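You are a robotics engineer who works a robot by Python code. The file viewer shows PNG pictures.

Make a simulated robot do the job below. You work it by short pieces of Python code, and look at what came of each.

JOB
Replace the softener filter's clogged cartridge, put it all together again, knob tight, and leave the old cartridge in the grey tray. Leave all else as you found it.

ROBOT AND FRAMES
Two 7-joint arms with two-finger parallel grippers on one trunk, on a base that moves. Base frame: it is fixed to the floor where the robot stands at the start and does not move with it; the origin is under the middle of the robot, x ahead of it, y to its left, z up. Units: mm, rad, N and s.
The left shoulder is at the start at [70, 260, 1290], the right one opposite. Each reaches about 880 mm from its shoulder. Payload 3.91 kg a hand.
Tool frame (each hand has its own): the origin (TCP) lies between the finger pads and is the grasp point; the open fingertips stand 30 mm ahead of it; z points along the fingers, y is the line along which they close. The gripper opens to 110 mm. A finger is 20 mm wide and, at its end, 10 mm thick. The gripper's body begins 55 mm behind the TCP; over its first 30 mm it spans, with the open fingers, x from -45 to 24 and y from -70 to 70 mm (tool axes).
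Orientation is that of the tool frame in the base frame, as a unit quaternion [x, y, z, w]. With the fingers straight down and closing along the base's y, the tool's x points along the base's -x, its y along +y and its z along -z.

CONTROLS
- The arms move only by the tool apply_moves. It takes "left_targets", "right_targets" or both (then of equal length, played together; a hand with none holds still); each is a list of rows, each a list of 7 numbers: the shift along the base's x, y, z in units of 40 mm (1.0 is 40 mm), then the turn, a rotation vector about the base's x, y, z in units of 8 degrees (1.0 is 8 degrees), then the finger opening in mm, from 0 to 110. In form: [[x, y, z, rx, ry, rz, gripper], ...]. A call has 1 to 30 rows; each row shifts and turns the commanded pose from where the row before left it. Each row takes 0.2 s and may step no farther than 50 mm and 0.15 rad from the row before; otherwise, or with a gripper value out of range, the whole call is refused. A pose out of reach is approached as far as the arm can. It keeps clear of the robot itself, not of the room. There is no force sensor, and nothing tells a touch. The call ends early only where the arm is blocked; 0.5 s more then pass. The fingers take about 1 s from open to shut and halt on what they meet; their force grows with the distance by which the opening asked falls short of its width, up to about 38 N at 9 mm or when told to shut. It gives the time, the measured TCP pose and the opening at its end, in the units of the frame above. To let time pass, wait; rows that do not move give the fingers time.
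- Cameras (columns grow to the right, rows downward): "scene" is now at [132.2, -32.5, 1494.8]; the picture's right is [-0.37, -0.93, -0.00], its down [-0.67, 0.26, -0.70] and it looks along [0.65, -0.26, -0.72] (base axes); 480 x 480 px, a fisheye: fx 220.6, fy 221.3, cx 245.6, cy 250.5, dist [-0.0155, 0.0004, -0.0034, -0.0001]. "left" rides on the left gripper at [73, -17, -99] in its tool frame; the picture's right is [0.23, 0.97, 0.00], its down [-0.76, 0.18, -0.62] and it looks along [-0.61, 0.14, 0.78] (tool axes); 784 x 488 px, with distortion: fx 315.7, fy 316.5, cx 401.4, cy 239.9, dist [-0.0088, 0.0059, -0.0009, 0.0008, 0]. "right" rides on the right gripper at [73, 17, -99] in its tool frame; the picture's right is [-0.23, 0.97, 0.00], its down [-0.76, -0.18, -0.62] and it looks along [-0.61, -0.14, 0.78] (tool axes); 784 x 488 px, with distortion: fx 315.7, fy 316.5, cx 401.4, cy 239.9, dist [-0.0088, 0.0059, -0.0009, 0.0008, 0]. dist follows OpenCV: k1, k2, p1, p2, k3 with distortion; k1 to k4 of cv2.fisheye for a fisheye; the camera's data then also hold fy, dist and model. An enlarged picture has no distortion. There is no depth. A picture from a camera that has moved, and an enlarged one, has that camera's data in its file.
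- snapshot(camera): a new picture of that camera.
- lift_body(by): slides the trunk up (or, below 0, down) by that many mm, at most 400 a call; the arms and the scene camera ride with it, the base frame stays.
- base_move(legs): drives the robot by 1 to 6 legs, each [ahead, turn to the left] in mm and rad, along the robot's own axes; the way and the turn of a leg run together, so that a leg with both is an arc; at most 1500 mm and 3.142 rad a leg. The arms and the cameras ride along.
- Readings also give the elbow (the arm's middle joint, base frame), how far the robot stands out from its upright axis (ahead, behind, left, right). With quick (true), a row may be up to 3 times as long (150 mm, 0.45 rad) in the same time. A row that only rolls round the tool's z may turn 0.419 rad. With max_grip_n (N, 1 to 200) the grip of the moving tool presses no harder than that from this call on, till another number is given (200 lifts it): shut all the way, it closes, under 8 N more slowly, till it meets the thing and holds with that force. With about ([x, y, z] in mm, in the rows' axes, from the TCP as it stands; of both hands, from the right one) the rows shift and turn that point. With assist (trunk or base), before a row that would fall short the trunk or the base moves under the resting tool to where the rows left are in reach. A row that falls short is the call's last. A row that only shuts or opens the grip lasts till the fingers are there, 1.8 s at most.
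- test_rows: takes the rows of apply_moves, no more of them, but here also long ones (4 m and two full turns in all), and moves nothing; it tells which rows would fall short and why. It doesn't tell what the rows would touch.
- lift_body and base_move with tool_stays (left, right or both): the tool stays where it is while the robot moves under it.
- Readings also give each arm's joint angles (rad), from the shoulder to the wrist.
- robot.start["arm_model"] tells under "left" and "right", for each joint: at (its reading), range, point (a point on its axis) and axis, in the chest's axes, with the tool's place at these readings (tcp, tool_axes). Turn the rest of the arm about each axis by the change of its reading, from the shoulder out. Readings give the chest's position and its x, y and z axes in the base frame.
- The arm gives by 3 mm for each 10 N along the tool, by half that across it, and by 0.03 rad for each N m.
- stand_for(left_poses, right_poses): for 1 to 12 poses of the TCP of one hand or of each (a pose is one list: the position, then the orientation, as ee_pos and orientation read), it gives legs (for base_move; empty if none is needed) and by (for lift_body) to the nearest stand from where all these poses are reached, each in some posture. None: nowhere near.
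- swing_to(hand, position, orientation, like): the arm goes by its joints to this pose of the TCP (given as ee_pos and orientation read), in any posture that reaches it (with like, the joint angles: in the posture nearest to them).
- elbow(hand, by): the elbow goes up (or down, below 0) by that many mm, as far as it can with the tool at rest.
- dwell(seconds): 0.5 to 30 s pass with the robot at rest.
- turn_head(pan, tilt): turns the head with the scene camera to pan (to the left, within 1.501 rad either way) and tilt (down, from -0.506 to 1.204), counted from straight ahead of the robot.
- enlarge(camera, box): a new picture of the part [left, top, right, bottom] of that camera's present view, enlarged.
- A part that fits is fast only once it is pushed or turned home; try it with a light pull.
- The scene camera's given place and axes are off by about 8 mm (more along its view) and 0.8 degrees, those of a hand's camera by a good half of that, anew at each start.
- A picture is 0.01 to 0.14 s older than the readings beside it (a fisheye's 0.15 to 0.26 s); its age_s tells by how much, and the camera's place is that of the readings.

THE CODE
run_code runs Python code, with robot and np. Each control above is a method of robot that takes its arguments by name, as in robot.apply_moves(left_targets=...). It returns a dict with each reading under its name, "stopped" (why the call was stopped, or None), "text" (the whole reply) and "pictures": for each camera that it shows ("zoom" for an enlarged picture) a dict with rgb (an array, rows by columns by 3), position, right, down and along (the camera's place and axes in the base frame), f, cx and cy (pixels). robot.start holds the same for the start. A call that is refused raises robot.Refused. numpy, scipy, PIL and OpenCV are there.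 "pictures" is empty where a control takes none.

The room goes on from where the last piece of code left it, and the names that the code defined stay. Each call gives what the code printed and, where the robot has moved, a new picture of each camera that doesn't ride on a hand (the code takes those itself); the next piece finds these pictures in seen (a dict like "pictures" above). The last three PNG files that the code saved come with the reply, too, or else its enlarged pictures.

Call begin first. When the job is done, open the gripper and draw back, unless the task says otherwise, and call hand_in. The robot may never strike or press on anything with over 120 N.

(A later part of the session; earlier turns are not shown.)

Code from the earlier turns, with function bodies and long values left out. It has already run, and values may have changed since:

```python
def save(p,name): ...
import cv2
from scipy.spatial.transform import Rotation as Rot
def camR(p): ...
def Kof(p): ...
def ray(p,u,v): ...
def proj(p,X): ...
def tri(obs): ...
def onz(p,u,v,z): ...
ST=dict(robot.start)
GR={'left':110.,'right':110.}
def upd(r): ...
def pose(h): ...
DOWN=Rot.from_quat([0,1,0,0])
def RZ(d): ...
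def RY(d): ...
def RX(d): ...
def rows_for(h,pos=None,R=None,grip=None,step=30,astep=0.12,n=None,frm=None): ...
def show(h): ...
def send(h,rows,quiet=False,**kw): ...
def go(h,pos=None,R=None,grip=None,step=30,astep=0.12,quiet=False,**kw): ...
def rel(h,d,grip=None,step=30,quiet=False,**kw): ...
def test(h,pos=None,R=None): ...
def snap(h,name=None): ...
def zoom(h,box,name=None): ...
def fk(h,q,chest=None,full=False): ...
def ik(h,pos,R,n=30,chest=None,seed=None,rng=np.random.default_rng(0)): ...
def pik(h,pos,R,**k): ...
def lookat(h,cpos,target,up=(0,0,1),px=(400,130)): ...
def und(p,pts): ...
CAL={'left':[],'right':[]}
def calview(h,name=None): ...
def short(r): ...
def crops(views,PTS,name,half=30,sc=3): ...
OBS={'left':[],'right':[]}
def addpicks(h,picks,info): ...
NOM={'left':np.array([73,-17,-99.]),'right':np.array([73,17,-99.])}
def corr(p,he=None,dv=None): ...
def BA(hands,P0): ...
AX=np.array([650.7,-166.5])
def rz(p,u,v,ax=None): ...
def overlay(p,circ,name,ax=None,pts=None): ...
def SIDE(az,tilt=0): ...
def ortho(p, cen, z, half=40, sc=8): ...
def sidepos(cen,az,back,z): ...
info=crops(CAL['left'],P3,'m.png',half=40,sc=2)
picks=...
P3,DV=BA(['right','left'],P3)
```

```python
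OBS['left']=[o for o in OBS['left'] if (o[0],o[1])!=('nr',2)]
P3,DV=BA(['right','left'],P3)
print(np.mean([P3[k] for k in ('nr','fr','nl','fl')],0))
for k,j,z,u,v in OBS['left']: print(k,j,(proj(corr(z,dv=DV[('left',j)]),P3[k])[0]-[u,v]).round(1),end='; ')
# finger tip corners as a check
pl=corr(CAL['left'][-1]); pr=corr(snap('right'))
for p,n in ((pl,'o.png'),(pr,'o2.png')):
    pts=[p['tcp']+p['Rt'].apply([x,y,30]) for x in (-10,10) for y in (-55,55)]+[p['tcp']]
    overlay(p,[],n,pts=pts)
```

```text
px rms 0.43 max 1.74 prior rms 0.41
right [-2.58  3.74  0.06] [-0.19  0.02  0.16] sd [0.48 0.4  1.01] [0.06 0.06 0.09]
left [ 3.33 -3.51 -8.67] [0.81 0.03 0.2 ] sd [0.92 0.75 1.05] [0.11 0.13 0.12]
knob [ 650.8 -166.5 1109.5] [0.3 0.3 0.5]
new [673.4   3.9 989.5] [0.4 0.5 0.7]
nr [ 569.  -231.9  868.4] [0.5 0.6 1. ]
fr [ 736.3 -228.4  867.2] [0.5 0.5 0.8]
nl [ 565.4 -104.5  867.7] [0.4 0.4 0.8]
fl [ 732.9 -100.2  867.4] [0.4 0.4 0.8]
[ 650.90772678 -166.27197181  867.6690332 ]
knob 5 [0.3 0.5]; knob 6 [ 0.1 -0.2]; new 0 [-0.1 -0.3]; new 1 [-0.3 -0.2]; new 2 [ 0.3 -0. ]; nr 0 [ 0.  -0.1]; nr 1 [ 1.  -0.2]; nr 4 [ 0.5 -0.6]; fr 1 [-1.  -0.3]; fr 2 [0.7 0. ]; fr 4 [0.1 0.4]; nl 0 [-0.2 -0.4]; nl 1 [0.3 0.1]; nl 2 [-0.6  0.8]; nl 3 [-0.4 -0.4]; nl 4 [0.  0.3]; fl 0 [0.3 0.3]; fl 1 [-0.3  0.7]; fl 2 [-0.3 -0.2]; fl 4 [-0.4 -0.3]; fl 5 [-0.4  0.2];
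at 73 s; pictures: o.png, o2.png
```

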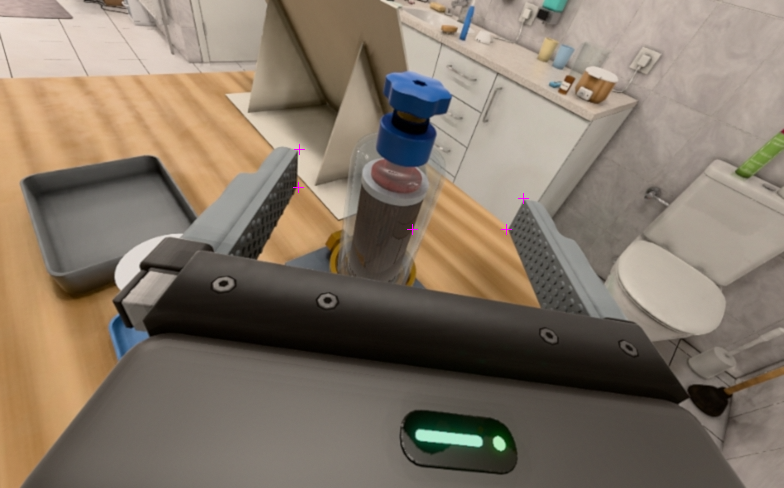

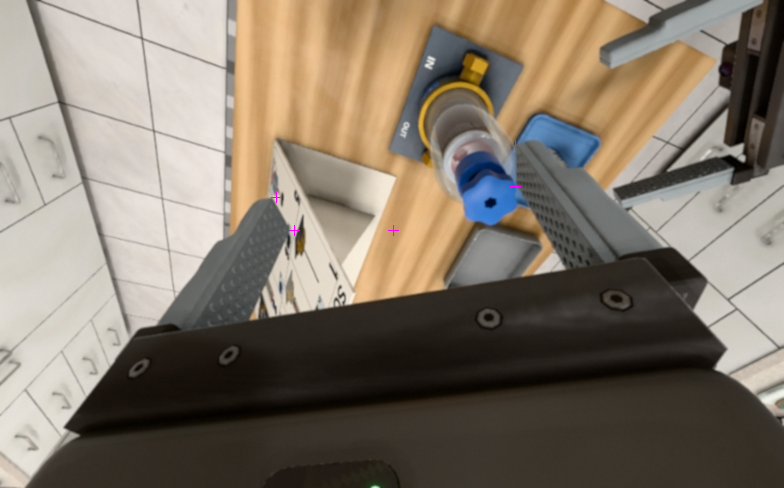

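```python
AX=np.array([650.8,-166.4])
EST={}
def reset(h):
    p,R=pose(h); EST[h]=[p,R,1]
def fuse(h,verbose=True):
    p,R=pose(h); c=robot.snapshot(camera=h)['pictures'][h]
    Rc=Rot.from_matrix(camR(c)@RCN[h].T)
    Rm=Rot.from_rotvec(0.5*(Rc*R.inv()).as_rotvec())*R
    pm=0.5*(p+np.array(c['position'])-Rm.apply(NOM[h]))
    return pm,Rm
RCN={}
for h in ('left','right'):
    RCN[h]=Rot.from_matrix([p['Rt'].as_matrix().T@camR(p) for p in CAL[h]]).mean().as_matrix()
def mv(h,pos=None,R=None,grip=None,step=30,astep=0.12,free=True,n=None,hold=0,quiet=False,**kw):
    e=EST[h]; rows=rows_for(h,pos,R,grip,step,astep,n=n,frm=(e[0],e[1]))
    rows+= [[0]*6+[rows[-1][6]]]*hold
    r=send(h,rows,True,**kw)
    if pos is not None: e[0]=np.array(pos,float)
    if R is not None: e[1]=R
    return after(h,r,free,quiet)
def after(h,r,free=True,quiet=False):
    e=EST[h]; bad=short(r) or r['stopped']
    pm,Rm=fuse(h); dp=pm-e[0]; dr=(Rm*e[1].inv()).as_rotvec()
    if not quiet or bad: print(h,'at',pm.round(1),'dev',dp.round(1),np.degrees(dr).round(2),'grip',ST[h+'_grip_width'],'q',np.round(ST[h+'_joint angles'],2),'t',ST['t'])
    if bad:
        EST[h]=[pm,Rm,1]; raise RuntimeError('move fell short / stopped')
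    if free:
        e[2]+=1; K=max(0.3,1/e[2]); e[0]=e[0]+K*dp; e[1]=Rot.from_rotvec(K*dr)*e[1]
    return r
def grip(h,w,n=1,**kw):
    r=send(h,[[0]*6+[w]]*n,True,**kw); return after(h,r,False)
def A(z,c=None): c=AX if c is None else c; return np.array([c[0],c[1],z],float)
reset('left');reset('right')
mv('left',sidepos(AX,-55,150,1085),SIDE(-55,5))
mv('right',A(1200),RZ(35)*DOWN,grip=75)
for z in (1185,1170,1160,1150): mv('right',A(z),RZ(35)*DOWN)
upd(robot.dwell(seconds=0.5)); print(ST['right_ee_pos']); upd(robot.dwell(seconds=0.5)); print(ST['right_ee_pos'])
pr=corr(snap('right')); overlay(pr,[(23.5,1109)],'o.png',pts=[A(1109.5)])
pl=snap('left','l.png')
```

```text
["left hand out of reach, approached as far as the arm can: row 2 (row 2: the arm would meet the robot's body; short by 20.0 mm and 0.122 rad)"]
left at [ 560.   -61.2 1090.2] dev [ -4.7 -17.7   5.2] [0.67 0.28 6.79] grip 110.1 q [ 1.67 -0.16 -2.22  2.28 -1.41 -1.82  0.41] t 73.4
Traceback (most recent call last):
  File "code28", line 35, in <module>
    mv('left',sidepos(AX,-55,150,1085),SIDE(-55,5))
    ~~^^^^^^^^^^^^^^^^^^^^^^^^^^^^^^^^^^^^^^^^^^^^^
  File "code28", line 21, in mv
    return after(h,r,free,quiet)
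  File "code28", line 27, in after
    EST[h]=[pm,Rm,1]; raise RuntimeError('move fell short / stopped')
                      ^^^^^^^^^^^^^^^^^^^^^^^^^^^^^^^^^^^^^^^^^^^^^^^
RuntimeError: move fell short / stopped
at 73 s; pictures: scene
```

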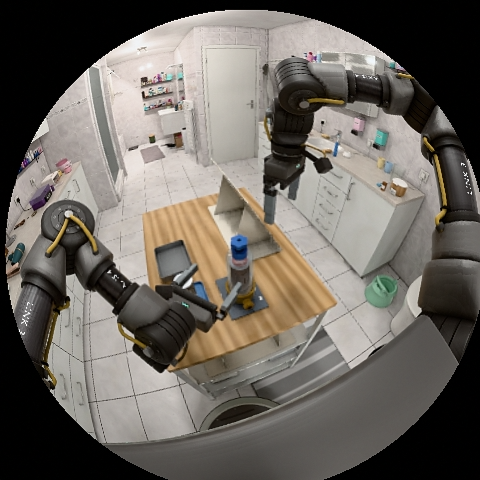

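```python
for az,back,z,t in ((-55,150,1085,5),(-65,160,1090,5),(-55,0,990,10),(-55,0,1200,10),(-55,120,990,10),(-45,120,990,10)):
    print(az,back,z); pik('left',sidepos(AX,az,back,z),SIDE(az,t),n=8)
```

```text
-55 150 1085
0.25 [ 0.59  0.46 -1.2   2.27  0.09 -0.68 -2.48] elbow [ 402.  401. 1003.]
-65 160 1090
0.32 [ 0.66  0.56 -1.07  2.19 -0.23 -0.41 -2.21] elbow [ 415.  438. 1035.]
-55 0 990
0.56 [ 0.93  0.16 -1.67  1.64  0.33 -0.5  -2.21] elbow [ 499.  289. 1062.]
-55 0 1200
0.57 [ 1.31  0.17 -1.4   1.93 -0.25 -0.82 -1.68] elbow [ 563.  293. 1196.]
-55 120 990
0.5 [ 0.85  0.42 -1.74  2.01  0.49 -0.56 -2.41] elbow [ 462.  388. 1050.]
0.47 [ 0.57  0.41 -1.33  2.02  0.18 -0.53 -2.53] elbow [396. 384. 991.]
-45 120 990
0.22 [ 0.58  0.31 -1.56  2.04  0.67 -0.69 -2.78] elbow [400. 344. 980.]
0.0 [-0.21 -0.34 -0.28  2.04 -0.57 -0.68  3.  ] elbow [154. 126. 938.]
at 73 s; pictures: none, as the robot has not moved
```

```python
print(ST['left_elbow'])
r=upd(robot.elbow(hand='left',by=-200)); show('left'); print(ST['left_elbow'],r['stopped']); short(r)
```

```text
[568.7, 172.8, 1308.3]
left pos [ 559.7  -62.8 1088.8] z [ 0.663 -0.742 -0.102] x [ 0.066 -0.077  0.995] grip 110.1 q [ 1.64 -0.15 -2.19  2.27 -1.46 -1.83  0.41] t 74.3
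[569.8, 180.3, 1299.8] None
['left hand out of reach, approached as far as the arm can: row 1']
at 74 s; pictures: scene
```

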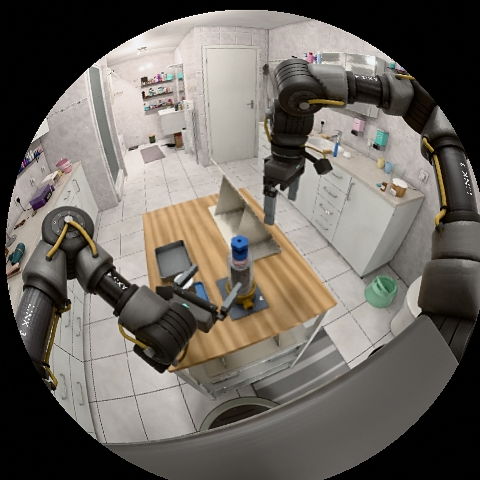

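```python
reset('left')
mv('left',[600,40,1200],SIDE(-45,35))
Pt=np.array([640,80,1200.]);Rt_=SIDE(-50,10)
o=pik('left',Pt,Rt_,n=8)
```

```text
["left hand out of reach, approached as far as the arm can: row 3 (row 3: the arm would meet the robot's body; short by 16.0 mm and 0.052 rad)"]
left at [ 575.2  -22.3 1133.2] dev [-24.8 -62.3 -66.8] [-13.13 -12.38  -1.84] grip 110.1 q [ 2.08 -0.36 -2.44  2.44 -1.45 -1.58  0.99] t 76.0
Traceback (most recent call last):
  File "code31", line 3, in <module>
    mv('left',[600,40,1200],SIDE(-45,35))
    ~~^^^^^^^^^^^^^^^^^^^^^^^^^^^^^^^^^^^
  File "code28", line 21, in mv
    return after(h,r,free,quiet)
  File "code28", line 27, in after
    EST[h]=[pm,Rm,1]; raise RuntimeError('move fell short / stopped')
                      ^^^^^^^^^^^^^^^^^^^^^^^^^^^^^^^^^^^^^^^^^^^^^^^
RuntimeError: move fell short / stopped
at 76 s; pictures: scene
```

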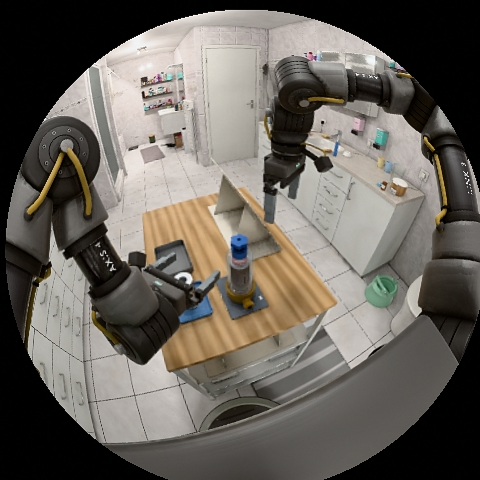

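```python
reset('left')
test('left',[720,20,1190],None)
Pt=np.array([740,40,1190.]);Rt_=SIDE(-45,15)
o=pik('left',Pt,Rt_,n=8)
```

```text
left hand would fall short: row 1, 2, 3, 4 (row 1: the arm would meet the robot's body; short by 41.0 mm and 0.0 rad; another posture of the arm reaches the last pose; with assist the robot looks for a place from which the rows are in reach)
0.51 [ 1.26  0.61 -1.2   2.   -0.49 -0.6  -1.58] elbow [ 511.  455. 1198.]
at 76 s; pictures: scene
```

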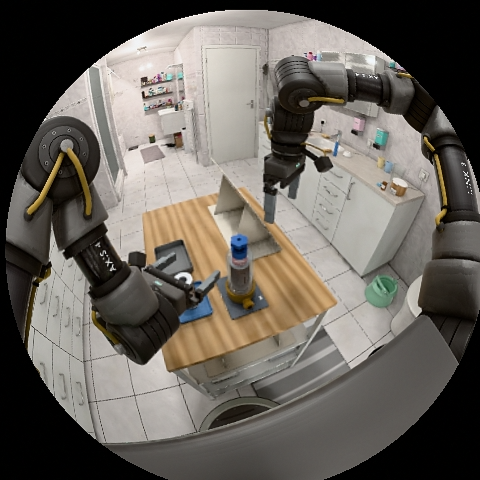

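```python
test('left',[575,100,1140],None)
test('left',[590,80,1160],SIDE(-30,35))
q0=np.array(ST['left_joint angles']);q1=o[0][1]
for s in np.linspace(0,1,9):
    P,Rm=fk('left',q0+s*(q1-q0)); print(round(s,2),P.round(),Rm[:,2].round(2),Rm[:,0].round(2))
```

```text
left hand would fall short: row 2, 3 (row 2: joint 3, 4 at its end (1 is at the shoulder); short by 38.0 mm and 0.0 rad; the last pose is in reach with the trunk moved by 50.0 mm; with assist the robot looks for a place from which the rows are in reach)
left hand would fall short: row 1, 2, 3, 4 (row 1: the arm would meet the robot's body; short by 22.0 mm and 0.087 rad; the last pose is in reach with the trunk moved by -50.0 mm; with assist the robot looks for a place from which the rows are in reach)
0.0 [ 576.  -20. 1133.] [ 0.65 -0.7  -0.29] [ 0.2  -0.21  0.96]
0.12 [ 581.  -29. 1113.] [ 0.71 -0.63 -0.31] [ 0.25 -0.19  0.95]
0.25 [ 585.  -40. 1098.] [ 0.73 -0.58 -0.37] [ 0.32 -0.2   0.93]
0.38 [ 590.  -50. 1090.] [ 0.71 -0.55 -0.44] [ 0.39 -0.21  0.9 ]
0.5 [ 602.  -59. 1093.] [ 0.67 -0.56 -0.49] [ 0.45 -0.23  0.87]
0.62 [ 623.  -60. 1107.] [ 0.63 -0.59 -0.5 ] [ 0.46 -0.23  0.86]
0.75 [ 655.  -47. 1130.] [ 0.61 -0.64 -0.46] [ 0.43 -0.22  0.88]
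0.88 [ 696.  -15. 1158.] [ 0.63 -0.68 -0.38] [ 0.34 -0.2   0.92]
1.0 [ 740.   40. 1190.] [ 0.68 -0.68 -0.26] [ 0.18 -0.18  0.97]
at 76 s; pictures: scene
```

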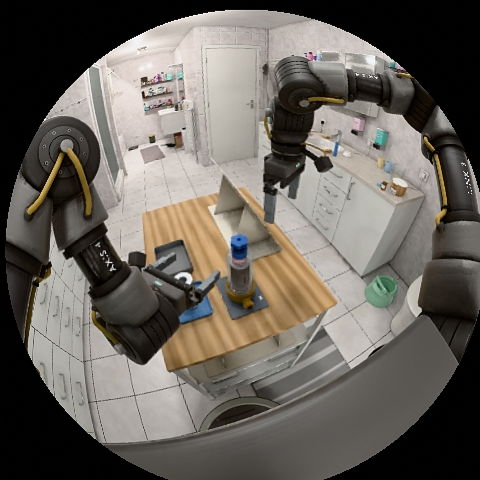

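```python
r=upd(robot.lift_body(by=130)); show('left'); show('right')
r=upd(robot.swing_to(hand='left',position=[720,60,1320],orientation=SIDE(-45,15).as_quat().tolist(),like=[1.2,0.65,-1.2,2.05,-0.4,-0.6,-1.7])); show('left'); print(r['stopped'],ST['left_elbow'])
```

```text
left pos [ 575.7  -21.7 1263.5] z [ 0.653 -0.698 -0.295] x [ 0.206 -0.211  0.956] grip 110.1 q [ 2.08 -0.36 -2.44  2.44 -1.44 -1.59  0.98] t 78.2
right pos [ 622.2 -263.1 1358. ] z [-0.     0.008 -1.   ] x [-0.82  -0.572 -0.004] grip 109.7 q [ 2.36  0.55 -2.12  1.87 -1.29  0.6   2.18] t 78.2
left pos [ 719.7   58.7 1321.6] z [ 0.685 -0.682 -0.256] x [ 0.18  -0.182  0.967] grip 110.1 q [ 1.32  0.7  -1.31  2.09 -0.42 -0.6  -1.54] t 81.5
None [500.3, 480.7, 1348.7]
at 81 s; pictures: scene
```

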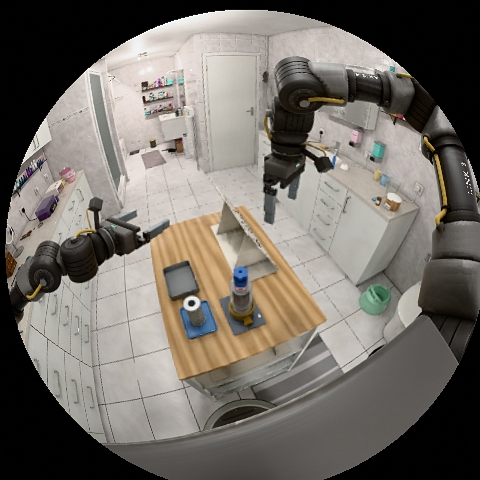

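```python
r=upd(robot.lift_body(by=-130)); reset('left'); reset('right')
OBSP=(sidepos(AX,-65,165,1085),SIDE(-65,3))
test('left',*OBSP)
mv('left',OBSP[0]+[30,20,20],OBSP[1]); mv('left',*OBSP); print(ST['left_elbow'])
mv('right',A(1200),RZ(35)*DOWN,grip=75)
for z in (1185,1170,1160,1150): mv('right',A(z),RZ(35)*DOWN)
pr=corr(snap('right')); overlay(pr,[(23.5,1109)],'o.png',pts=[A(1109.5)])
pl=snap('left','l.png')
```

```text
every row is in reach
left at [ 613.8    2.9 1105.3] dev [ 2.7 -0.2  0.3] [ 0.09  0.33 -0.07] grip 110.1 q [ 0.9   0.68 -1.34  2.15 -0.   -0.29 -2.11] t 85.7
left at [ 581.6  -16.7 1085.6] dev [0.5 0.2 0.6] [-0.05 -0.12 -0.1 ] grip 110.1 q [ 0.83  0.64 -1.38  2.19  0.07 -0.35 -2.23] t 86.6
[438.9, 463.3, 1075.2]
right at [ 650.7 -167.2 1197.6] dev [-0.1 -0.8 -2.4] [ 0.43  0.14 -0.12] grip 75.1 q [ 2.23  0.33 -2.06  1.73 -1.21  0.57  2.32] t 88.1
right at [ 649.8 -164.4 1183.6] dev [-1.   2.  -1.4] [-0.18 -0.12 -0.06] grip 75.1 q [ 2.21  0.32 -2.06  1.75 -1.21  0.54  2.34] t 88.7
right at [ 650.5 -166.  1170. ] dev [-0.3  0.4  0. ] [-0.27 -0.05 -0.09] grip 75.1 q [ 2.18  0.33 -2.06  1.76 -1.2   0.51  2.35] t 89.4
right at [ 650.9 -166.9 1160.1] dev [ 0.1 -0.5  0.1] [-0.24 -0.02 -0.06] grip 75.1 q [ 2.16  0.33 -2.06  1.77 -1.19  0.48  2.35] t 90.0
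right at [ 650.8 -165.9 1150.7] dev [0.  0.5 0.7] [ 0.32  0.07 -0.06] grip 75.1 q [ 2.14  0.34 -2.06  1.78 -1.18  0.47  2.36] t 90.6
at 91 s; pictures: scene, o.png, l.png
```

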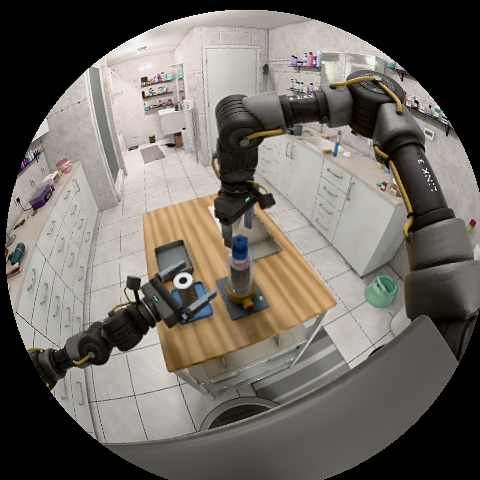

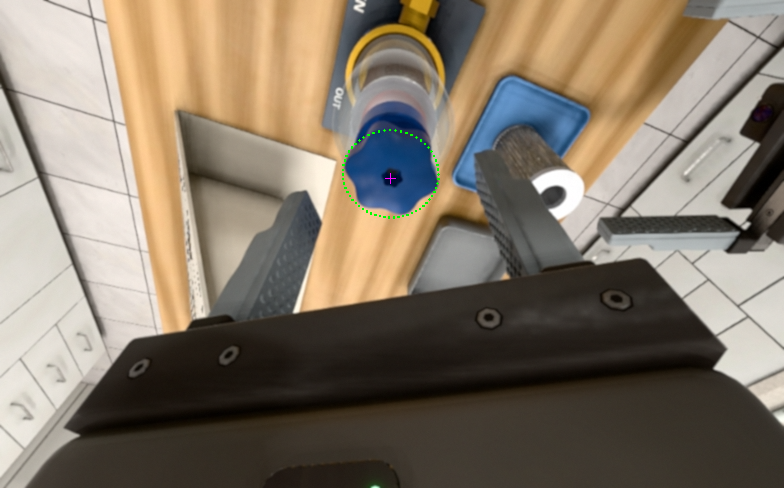

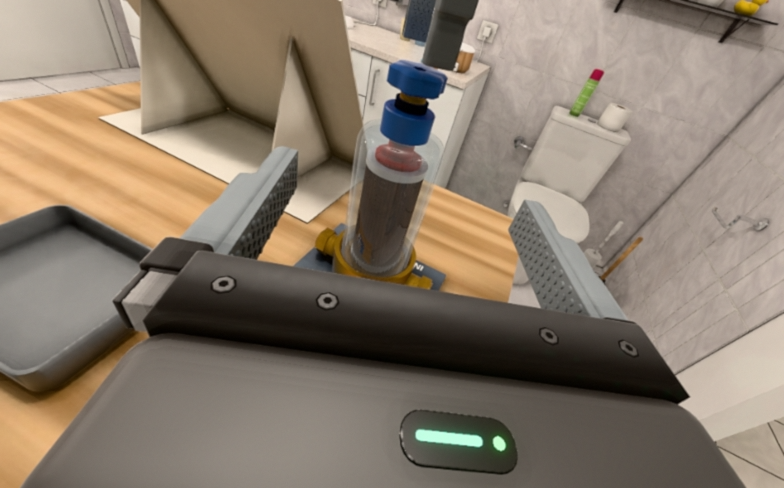

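```python
KBOX=[360,30,470,130]
Z0=zoom('left',KBOX,'z0.png')
mv('right',A(1135),RZ(35)*DOWN); mv('right',A(1121),RZ(35)*DOWN)
grip('right',0,max_grip_n=200)
zoom('left',KBOX,'z1.png'); zoom('right',[290,150,500,280],'z2.png')
```

```text
right at [ 650.9 -166.7 1135.8] dev [ 0.1 -0.3  0.8] [0.4  0.06 0.  ] grip 75.1 q [ 2.11  0.34 -2.06  1.78 -1.17  0.44  2.36] t 91.3
right at [ 652.2 -164.3 1121.9] dev [1.4 2.1 0.9] [-0.33 -0.15  0.47] grip 75.1 q [ 2.08  0.33 -2.07  1.78 -1.16  0.4   2.36] t 92.0
right at [ 651.  -164.5 1121.7] dev [-0.2  1.3  0.4] [-0.21 -0.06  0.17] grip 44.5 q [ 2.1   0.33 -2.09  1.78 -1.14  0.41  2.37] t 93.2
at 93 s; pictures: scene, z0.png, z1.png, z2.png
```

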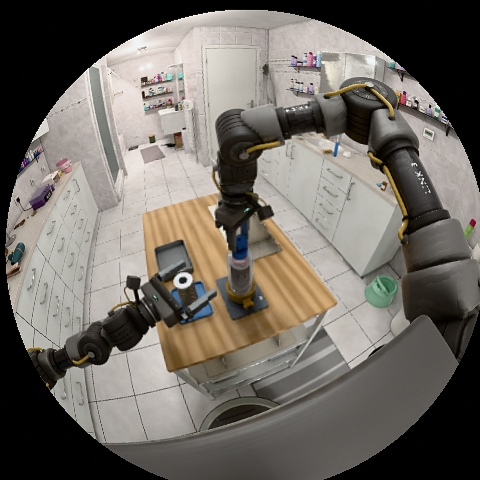

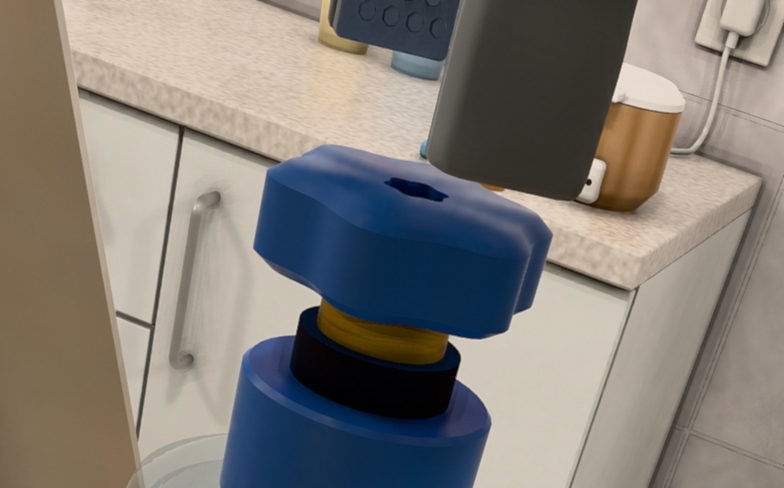

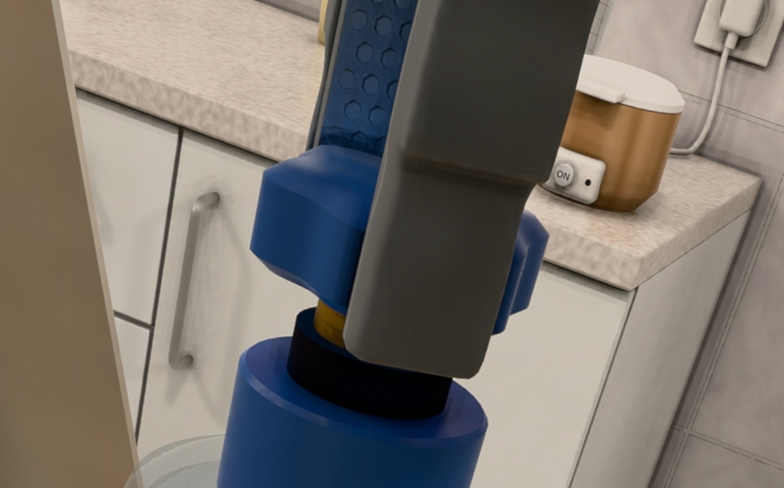

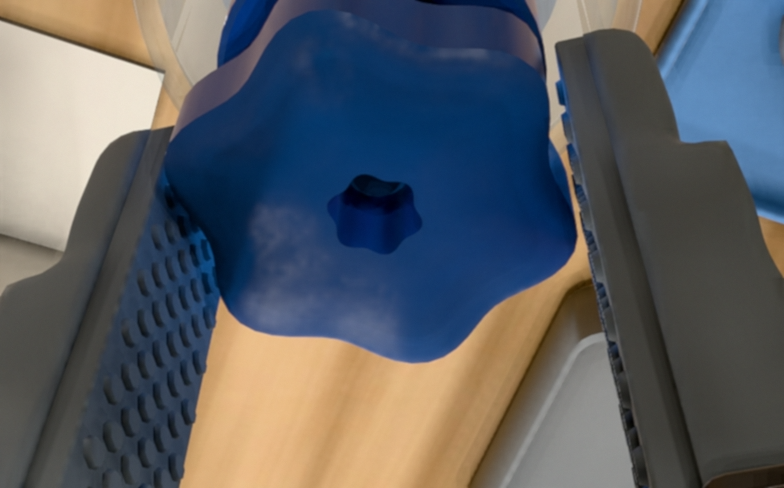

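```python
def roll(h,deg,dz=0,per=8,free=False,quiet=False):
    n=max(1,int(np.ceil(abs(deg)/per))); e=EST[h]
    r=send(h,[[0,0,dz/n/40,0,0,deg/n/8,GR[h]]]*n,True)
    e[0]=e[0]+[0,0,dz]; e[1]=RZ(deg)*e[1]
    return after(h,r,free,quiet)
def yaw(h):
    x=EST[h][1].as_matrix()[:,0]; return round(float(np.degrees(np.arctan2(-x[1],-x[0]))%360),1)
roll('right',40,per=5)
zoom('left',KBOX,'z1.png'); zoom('right',[290,150,500,280],'z2.png')
```

```text
right at [ 650.6 -165.6 1121.2] dev [-0.7  0.1 -0. ] [ 0.02 -0.23 -0.1 ] grip 44.5 q [ 2.13  0.31 -2.15  1.8  -1.07  0.43  1.7 ] t 95.3
at 95 s; pictures: scene, z1.png, z2.png
```

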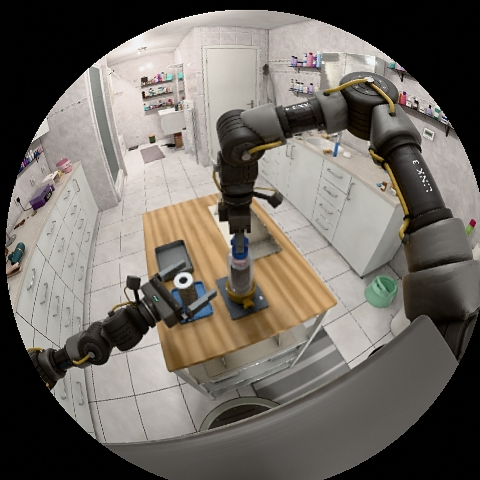

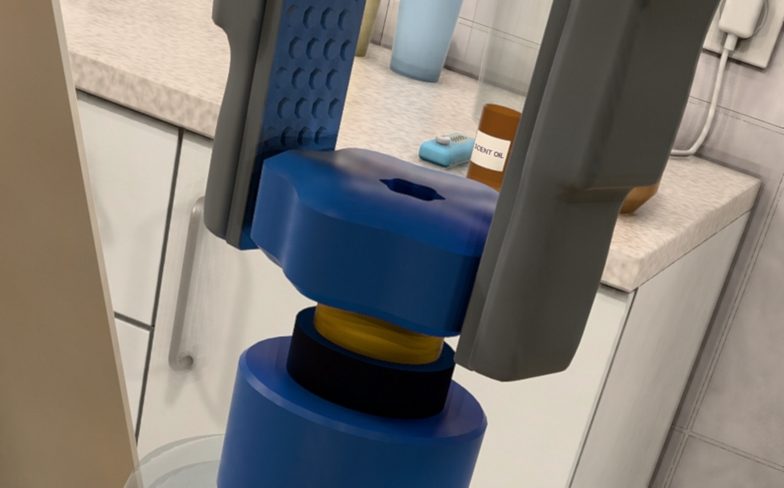

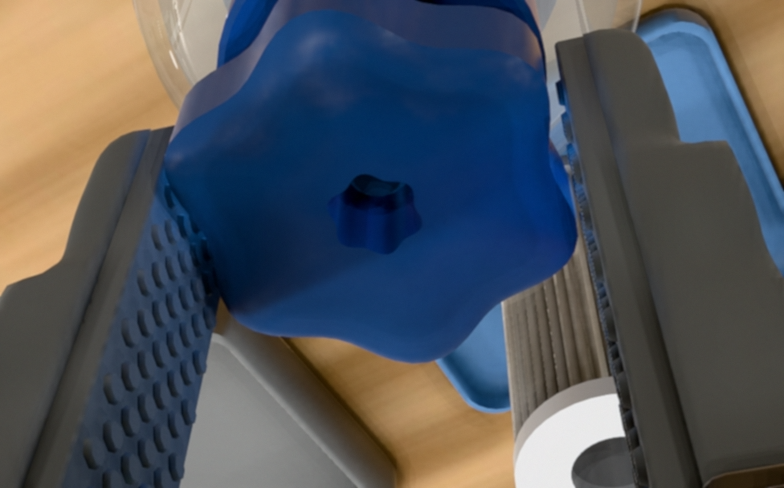

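```python
roll('right',180,dz=1.0,per=8)
zoom('left',KBOX,'z1.png')
roll('right',70,dz=0.4,per=8); TURN=290
zoom('left',KBOX,'z2.png'); zoom('right',[290,150,500,280],'z3.png'); print(yaw('right'))
```

```text
right at [ 650.  -168.4 1122.6] dev [-1.2 -2.6  0.3] [-0.06  0.21  0.05] grip 44.5 q [ 2.17  0.3  -2.22  1.8  -1.    0.46 -1.44] t 100.3
right at [ 651.9 -166.9 1122.6] dev [ 0.7 -1.1 -0.1] [-0.24  0.11  0.21] grip 44.5 q [ 2.18  0.28 -2.24  1.8  -0.98  0.46 -2.66] t 102.4
325.1
at 102 s; pictures: scene, z1.png, z2.png, z3.png
```

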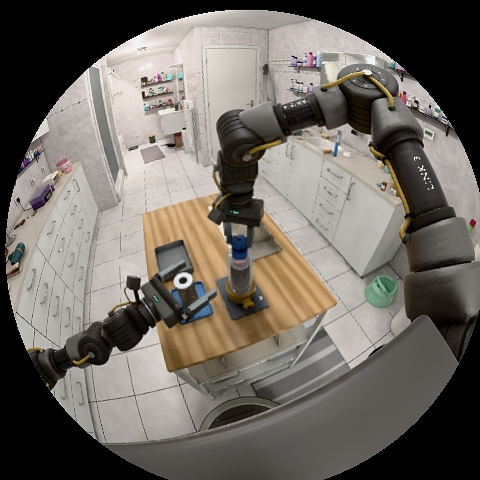

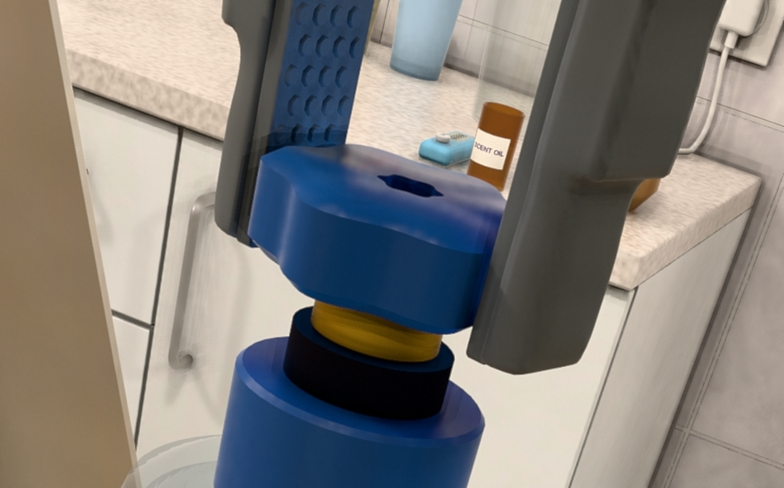

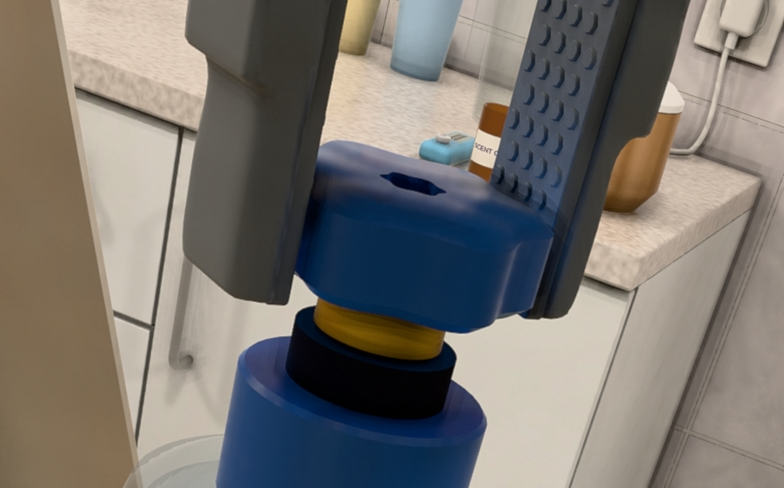

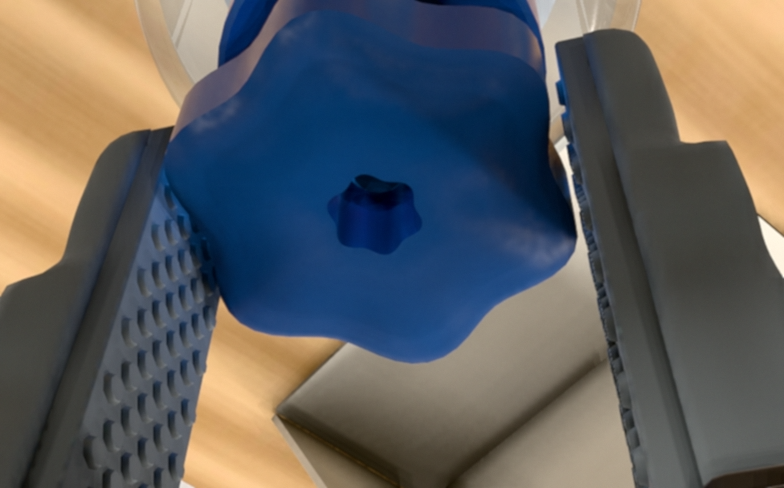

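```python
def knobz(name=None,box=None):
    z=zoom('left',KBOX if box is None else box,name); im=z['rgb'].astype(int)
    blue=(im[...,2]>im[...,0]+25)&(im[...,2]>im[...,1]+15)
    dark=(im.sum(2)<75)&(im[...,2]>im[...,0]+8)
    dark[215:]=0; dark[:,:350]=0; dark[:,470:]=0
    n,lab,st,cen=cv2.connectedComponentsWithStats(dark.astype(np.uint8))
    if n<2: return None
    i=1+np.argmax(st[1:,4]); return cen[i].round(1),int(st[i,4])
print(knobz())
mv('right',EST['right'][0]+[0,0,2],free=False); print(knobz('z1.png'))
mv('right',EST['right'][0]+[0,0,-2],free=False); print(knobz())
```

```text
(array([410.8, 183.2]), 461)
right at [ 651.9 -166.9 1122.6] dev [ 0.7 -1.1 -2.1] [-0.24  0.1   0.22] grip 44.5 q [ 2.18  0.28 -2.24  1.8  -0.98  0.46 -2.66] t 102.8
(array([410.9, 183.7]), 448)
right at [ 651.9 -166.9 1122.6] dev [ 0.7 -1.1 -0.1] [-0.24  0.1   0.22] grip 44.5 q [ 2.18  0.28 -2.24  1.8  -0.98  0.46 -2.66] t 103.2
(array([411.5, 184. ]), 442)
at 103 s; pictures: scene, z1.png
```

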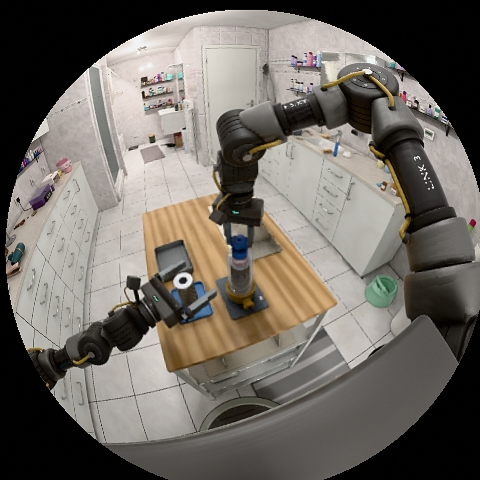

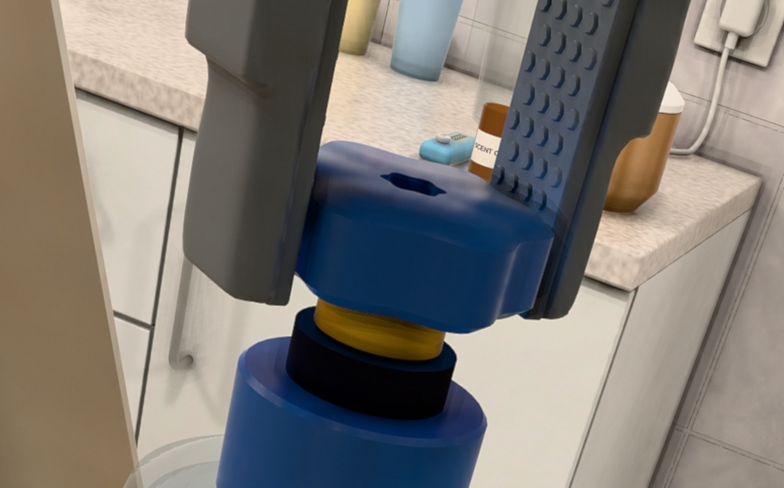

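```python
def stroke_off(z):
    global TURN
    grip('right',66)
    roll('right',-300,per=15,free=True)
    mv('right',A(z),RZ(25)*DOWN,hold=1)
    print('open',knobz())
    grip('right',0)
    roll('right',300,dz=1.1,per=10); TURN+=300
    a=knobz()
    mv('right',EST['right'][0]+[0,0,2.5],free=False,hold=2); b=knobz('z1.png')
    print('turn',TURN,'before/after pull',a,b)
    if b is None or a[0][1]-b[0][1]>6: return True
    mv('right',EST['right'][0]+[0,0,-2.5],free=False,quiet=True); return False
print(stroke_off(1122.3))
```

```text
right at [ 651.8 -165.5 1120.2] dev [ 0.5  0.3 -2.5] [-0.22  0.09  0.22] grip 65.7 q [ 2.17  0.28 -2.24  1.8  -0.98  0.46 -2.65] t 104.0
right at [ 651.2 -165.4 1122.1] dev [-0.1  0.3 -0.5] [-0.27 -0.15 -0.02] grip 65.7 q [ 2.05  0.35 -2.    1.78 -1.23  0.38  2.52] t 108.4
right at [ 651.8 -168.4 1119.9] dev [ 1.  -2.  -2.4] [0.29 0.18 0.17] grip 65.7 q [ 2.04  0.36 -2.    1.78 -1.23  0.38  2.52] t 109.1
open (array([359. , 139.7]), 3)
right at [ 650.8 -166.2 1121.4] dev [-0.3  0.7 -0.1] [0.27 0.14 0.13] grip 45.0 q [ 2.04  0.36 -2.    1.78 -1.23  0.38  2.52] t 110.2
right at [ 650.2 -166.8 1121.7] dev [-1.   0.2 -0.9] [ 0.29 -0.31  0.1 ] grip 45.0 q [ 2.17  0.3  -2.23  1.82 -0.98  0.44 -2.64] t 116.6
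right at [ 650.2 -166.8 1121.8] dev [-0.9  0.2 -3.4] [ 0.27 -0.37  0.05] grip 45.0 q [ 2.17  0.3  -2.23  1.82 -0.98  0.44 -2.64] t 117.3
turn 590 before/after pull (array([414.2, 175.7]), 480) (array([415.8, 175.8]), 453)
False
at 118 s; pictures: scene, z1.png
```

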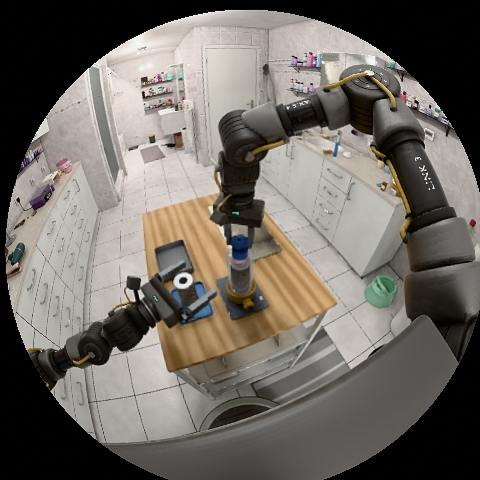

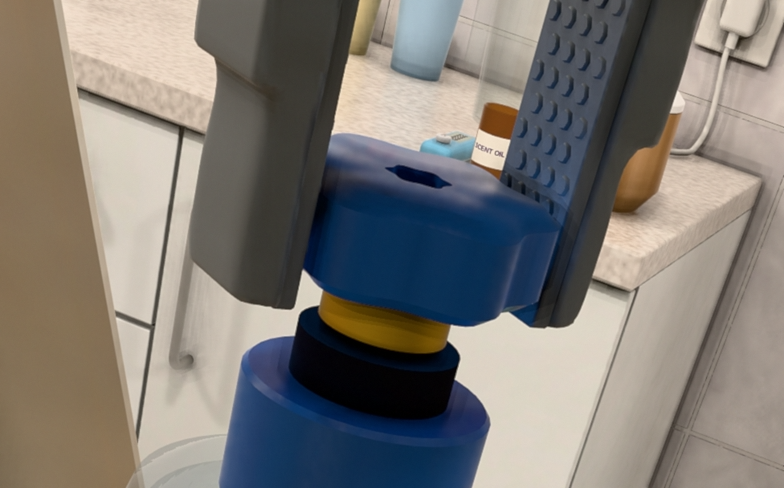

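```python
def loosen(h):
    pm,Rm=fuse(h); EST[h]=[pm,Rm,1]
def stroke_off():
    global TURN
    z=1121+TURN/360*1.3
    grip('right',66); loosen('right')
    roll('right',-300,per=15,free=True,quiet=True)
    mv('right',A(z),RZ(25)*DOWN,hold=1)
    grip('right',0)
    roll('right',300,dz=1.3,per=10); TURN+=300
    a=knobz()
    mv('right',EST['right'][0]+[0,0,2.5],free=False,hold=2); b=knobz('z1.png')
    print('turn',TURN,'before/after pull',a,b)
    return b is None or a is None or a[0][1]-b[0][1]>6
print(stroke_off())
```

```text
right at [ 651.2 -167.  1121.2] dev [ 0.1 -0.1 -1.4] [-0.26 -0.08 -0.06] grip 65.9 q [ 2.17  0.29 -2.24  1.81 -0.98  0.45 -2.64] t 118.8
right at [ 650.  -166.5 1123.5] dev [-0.8 -0.1  0.4] [-0.02  0.05  0.3 ] grip 65.9 q [ 2.03  0.36 -1.98  1.78 -1.25  0.38  2.52] t 123.8
right at [ 650.2 -166.5 1123.5] dev [-0.3 -0.   0.3] [-0.02  0.03  0.19] grip 44.7 q [ 2.03  0.36 -1.98  1.77 -1.25  0.38  2.52] t 124.9
right at [ 650.9 -166.6 1124.2] dev [ 0.4 -0.1 -0.3] [-0.   -0.07  0.1 ] grip 44.7 q [ 2.19  0.28 -2.26  1.81 -0.95  0.47 -2.64] t 131.4
right at [ 650.9 -166.5 1124.2] dev [ 0.4 -0.1 -2.8] [0.02 0.02 0.1 ] grip 44.7 q [ 2.19  0.28 -2.26  1.81 -0.95  0.47 -2.64] t 132.0
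turn 890 before/after pull (array([416.5, 167.7]), 482) (array([416.5, 168.6]), 492)
False
at 132 s; pictures: scene, z1.png
```

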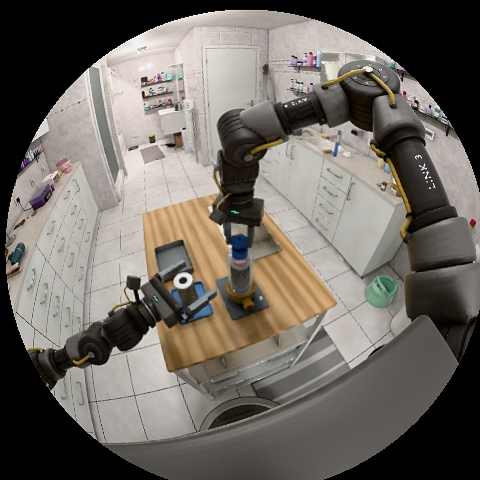

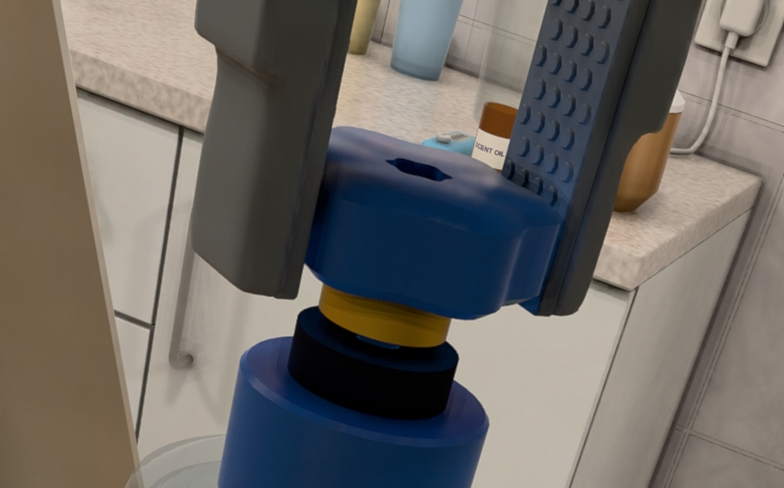

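```python
def stroke_off():
    global TURN
    z=1121+TURN/360*1.5
    grip('right',66); loosen('right')
    roll('right',-300,per=15,free=True,quiet=True)
    mv('right',A(z),RZ(25)*DOWN,hold=1)
    grip('right',0)
    roll('right',300,dz=1.4,per=10); TURN+=300
    a=knobz()
    mv('right',EST['right'][0]+[0,0,2.5],free=False,hold=2); b=knobz('z1.png')
    print('turn',TURN,'before/after pull',a,b)
    return b is None or a is None or a[0][1]-b[0][1]>6
for i in range(2):
    if stroke_off(): print('FREE'); break
```

```text
right at [ 650.8 -166.8 1125.7] dev [ 0.2 -0.3 -1.3] [ 0.08 -0.02  0.12] grip 65.9 q [ 2.2   0.28 -2.26  1.81 -0.95  0.47 -2.64] t 132.6
right at [ 651.4 -166.6 1124.8] dev [ 0.6 -0.2  0. ] [-0.08  0.14 -0.19] grip 65.9 q [ 2.04  0.36 -1.97  1.77 -1.26  0.38  2.52] t 137.7
right at [ 649.7 -165.8 1124.2] dev [-1.3  0.7 -0.6] [ 0.18 -0.02 -0.18] grip 44.5 q [ 2.03  0.36 -1.97  1.78 -1.26  0.38  2.52] t 138.8
right at [ 650.6 -167.  1126. ] dev [-0.4 -0.5 -0.1] [ 0.18 -0.23  0.18] grip 44.5 q [ 2.2   0.28 -2.26  1.81 -0.96  0.47 -2.64] t 145.2
right at [ 650.6 -167.  1126. ] dev [-0.5 -0.5 -2.6] [ 0.14 -0.14  0.16] grip 44.5 q [ 2.2   0.28 -2.26  1.82 -0.96  0.47 -2.63] t 145.9
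turn 1190 before/after pull (array([417.6, 161.4]), 454) (array([418.8, 160.6]), 457)
right at [ 650.4 -166.2 1127.9] dev [-0.6  0.3 -0.8] [ 0.12 -0.23  0.13] grip 65.8 q [ 2.2   0.28 -2.26  1.81 -0.96  0.47 -2.64] t 146.7
right at [ 651.4 -167.2 1124.5] dev [ 0.6 -0.8 -1.5] [0.03 0.07 0.03] grip 65.8 q [ 2.05  0.35 -2.01  1.78 -1.23  0.39  2.52] t 151.7
right at [ 650.8 -166.5 1125. ] dev [-0.2  0.2 -0.5] [-0.11  0.03  0.04] grip 44.8 q [ 2.05  0.35 -2.    1.78 -1.23  0.39  2.52] t 152.9
right at [ 649.8 -166.5 1125.8] dev [-1.2  0.2 -1.1] [0.01 0.08 0.29] grip 44.8 q [ 2.19  0.28 -2.24  1.8  -0.98  0.47 -2.65] t 159.5
right at [ 651.2 -166.6 1127.2] dev [ 0.2  0.  -2.1] [ 0.01 -0.02  0.09] grip 44.8 q [ 2.19  0.28 -2.24  1.8  -0.98  0.47 -2.65] t 160.4
turn 1490 before/after pull (array([416.6, 155.9]), 437) (array([416.5, 147.8]), 441)
FREE
at 160 s; pictures: scene, z1.png
```

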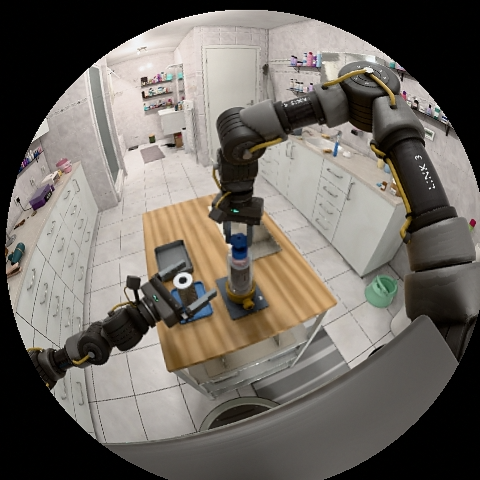

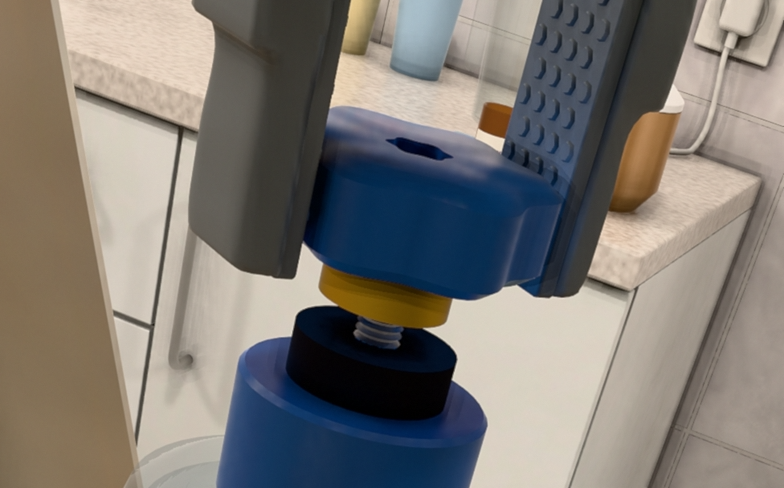

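```python
loosen('right')
mv('right',EST['right'][0]+[0,0,4],free=False,hold=2); print(knobz('z1.png'))
```

```text
right at [ 651.7 -166.1 1131.5] dev [0.5 0.5 0.3] [ 0.06  0.09 -0.05] grip 44.8 q [ 2.2   0.28 -2.24  1.8  -0.98  0.48 -2.65] t 161.1
(array([423.7, 114.9]), 407)
at 161 s; pictures: scene, z1.png
```

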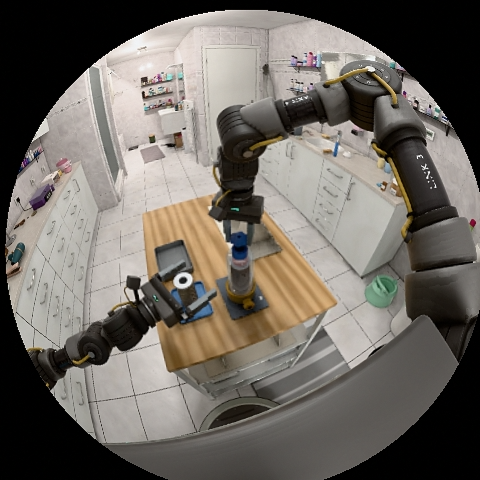

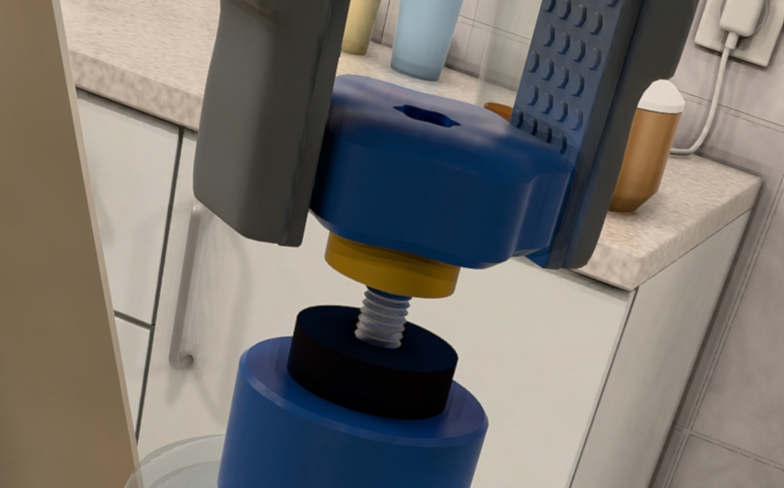

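```python
mv('right',A(1150),hold=1); 
zl=zoom('left',KBOX,'z1.png')
mv('right',A(1185))
KREF=zoom('right',[290,150,500,280],'z2.png')
CL=CAL['left']
def cv(h,j): return corr(CAL[h][j],dv=DV[(h,j)])
print('table nr',tri([(cv('right',4),442,259),(cv('right',5),677,43),(cv('left',4),624,109)]))
print('table nl',tri([(cv('right',2),219,141),(cv('right',5),318,258),(cv('left',3),387,209)]))
for P in ([540,-290,893],[540,-385,893],[620,-300,900],[690,-390,1060],[690,-390,1290]):
    print(P); pik('right',P,RZ(35)*DOWN,n=2,seed=np.array([2.03,0.36,-1.97,1.78,-1.26,0.38,2.3]))
```

```text
right at [ 650.8 -165.8 1149.9] dev [ 0.   0.6 -0.1] [ 0.01  0.03 -0.04] grip 44.8 q [ 2.23  0.29 -2.23  1.8  -1.    0.52 -2.66] t 162.0
right at [ 652.3 -166.9 1186.4] dev [ 1.5 -0.5  1.4] [ 0.01  0.   -0.04] grip 44.9 q [ 2.29  0.28 -2.22  1.77 -1.04  0.6  -2.69] t 162.9
table nr (array([ 485. , -465. ,  852.5]), [0.8, 1.6, 1.1])
table nl (array([468.6, 128.4, 861.1]), [1.1, 2.5, 1.6])
[540, -290, 893]
0.33 [ 1.52  0.74 -2.04  2.07 -1.13 -0.26  2.23] elbow [ 493. -496. 1261.]
[540, -385, 893]
0.32 [ 1.49  1.   -1.98  1.99 -1.15 -0.23  1.91] elbow [ 424. -563. 1258.]
[620, -300, 900]
0.34 [ 1.55  0.68 -2.02  1.77 -1.13 -0.1   2.03] elbow [ 508. -477. 1270.]
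0.06 [ 1.79 -0.32  2.5   1.82  0.69  0.03  2.7 ] elbow [ 559. -160. 1345.]
[690, -390, 1060]
0.25 [ 1.98  0.71 -2.21  1.55 -1.21  0.31  1.75] elbow [ 481. -489. 1392.]
[690, -390, 1290]
0.0 [ 2.47  0.45 -2.57  1.33 -1.32  0.87  1.54] elbow [ 434. -410. 1544.]
at 163 s; pictures: scene, z1.png, z2.png
```

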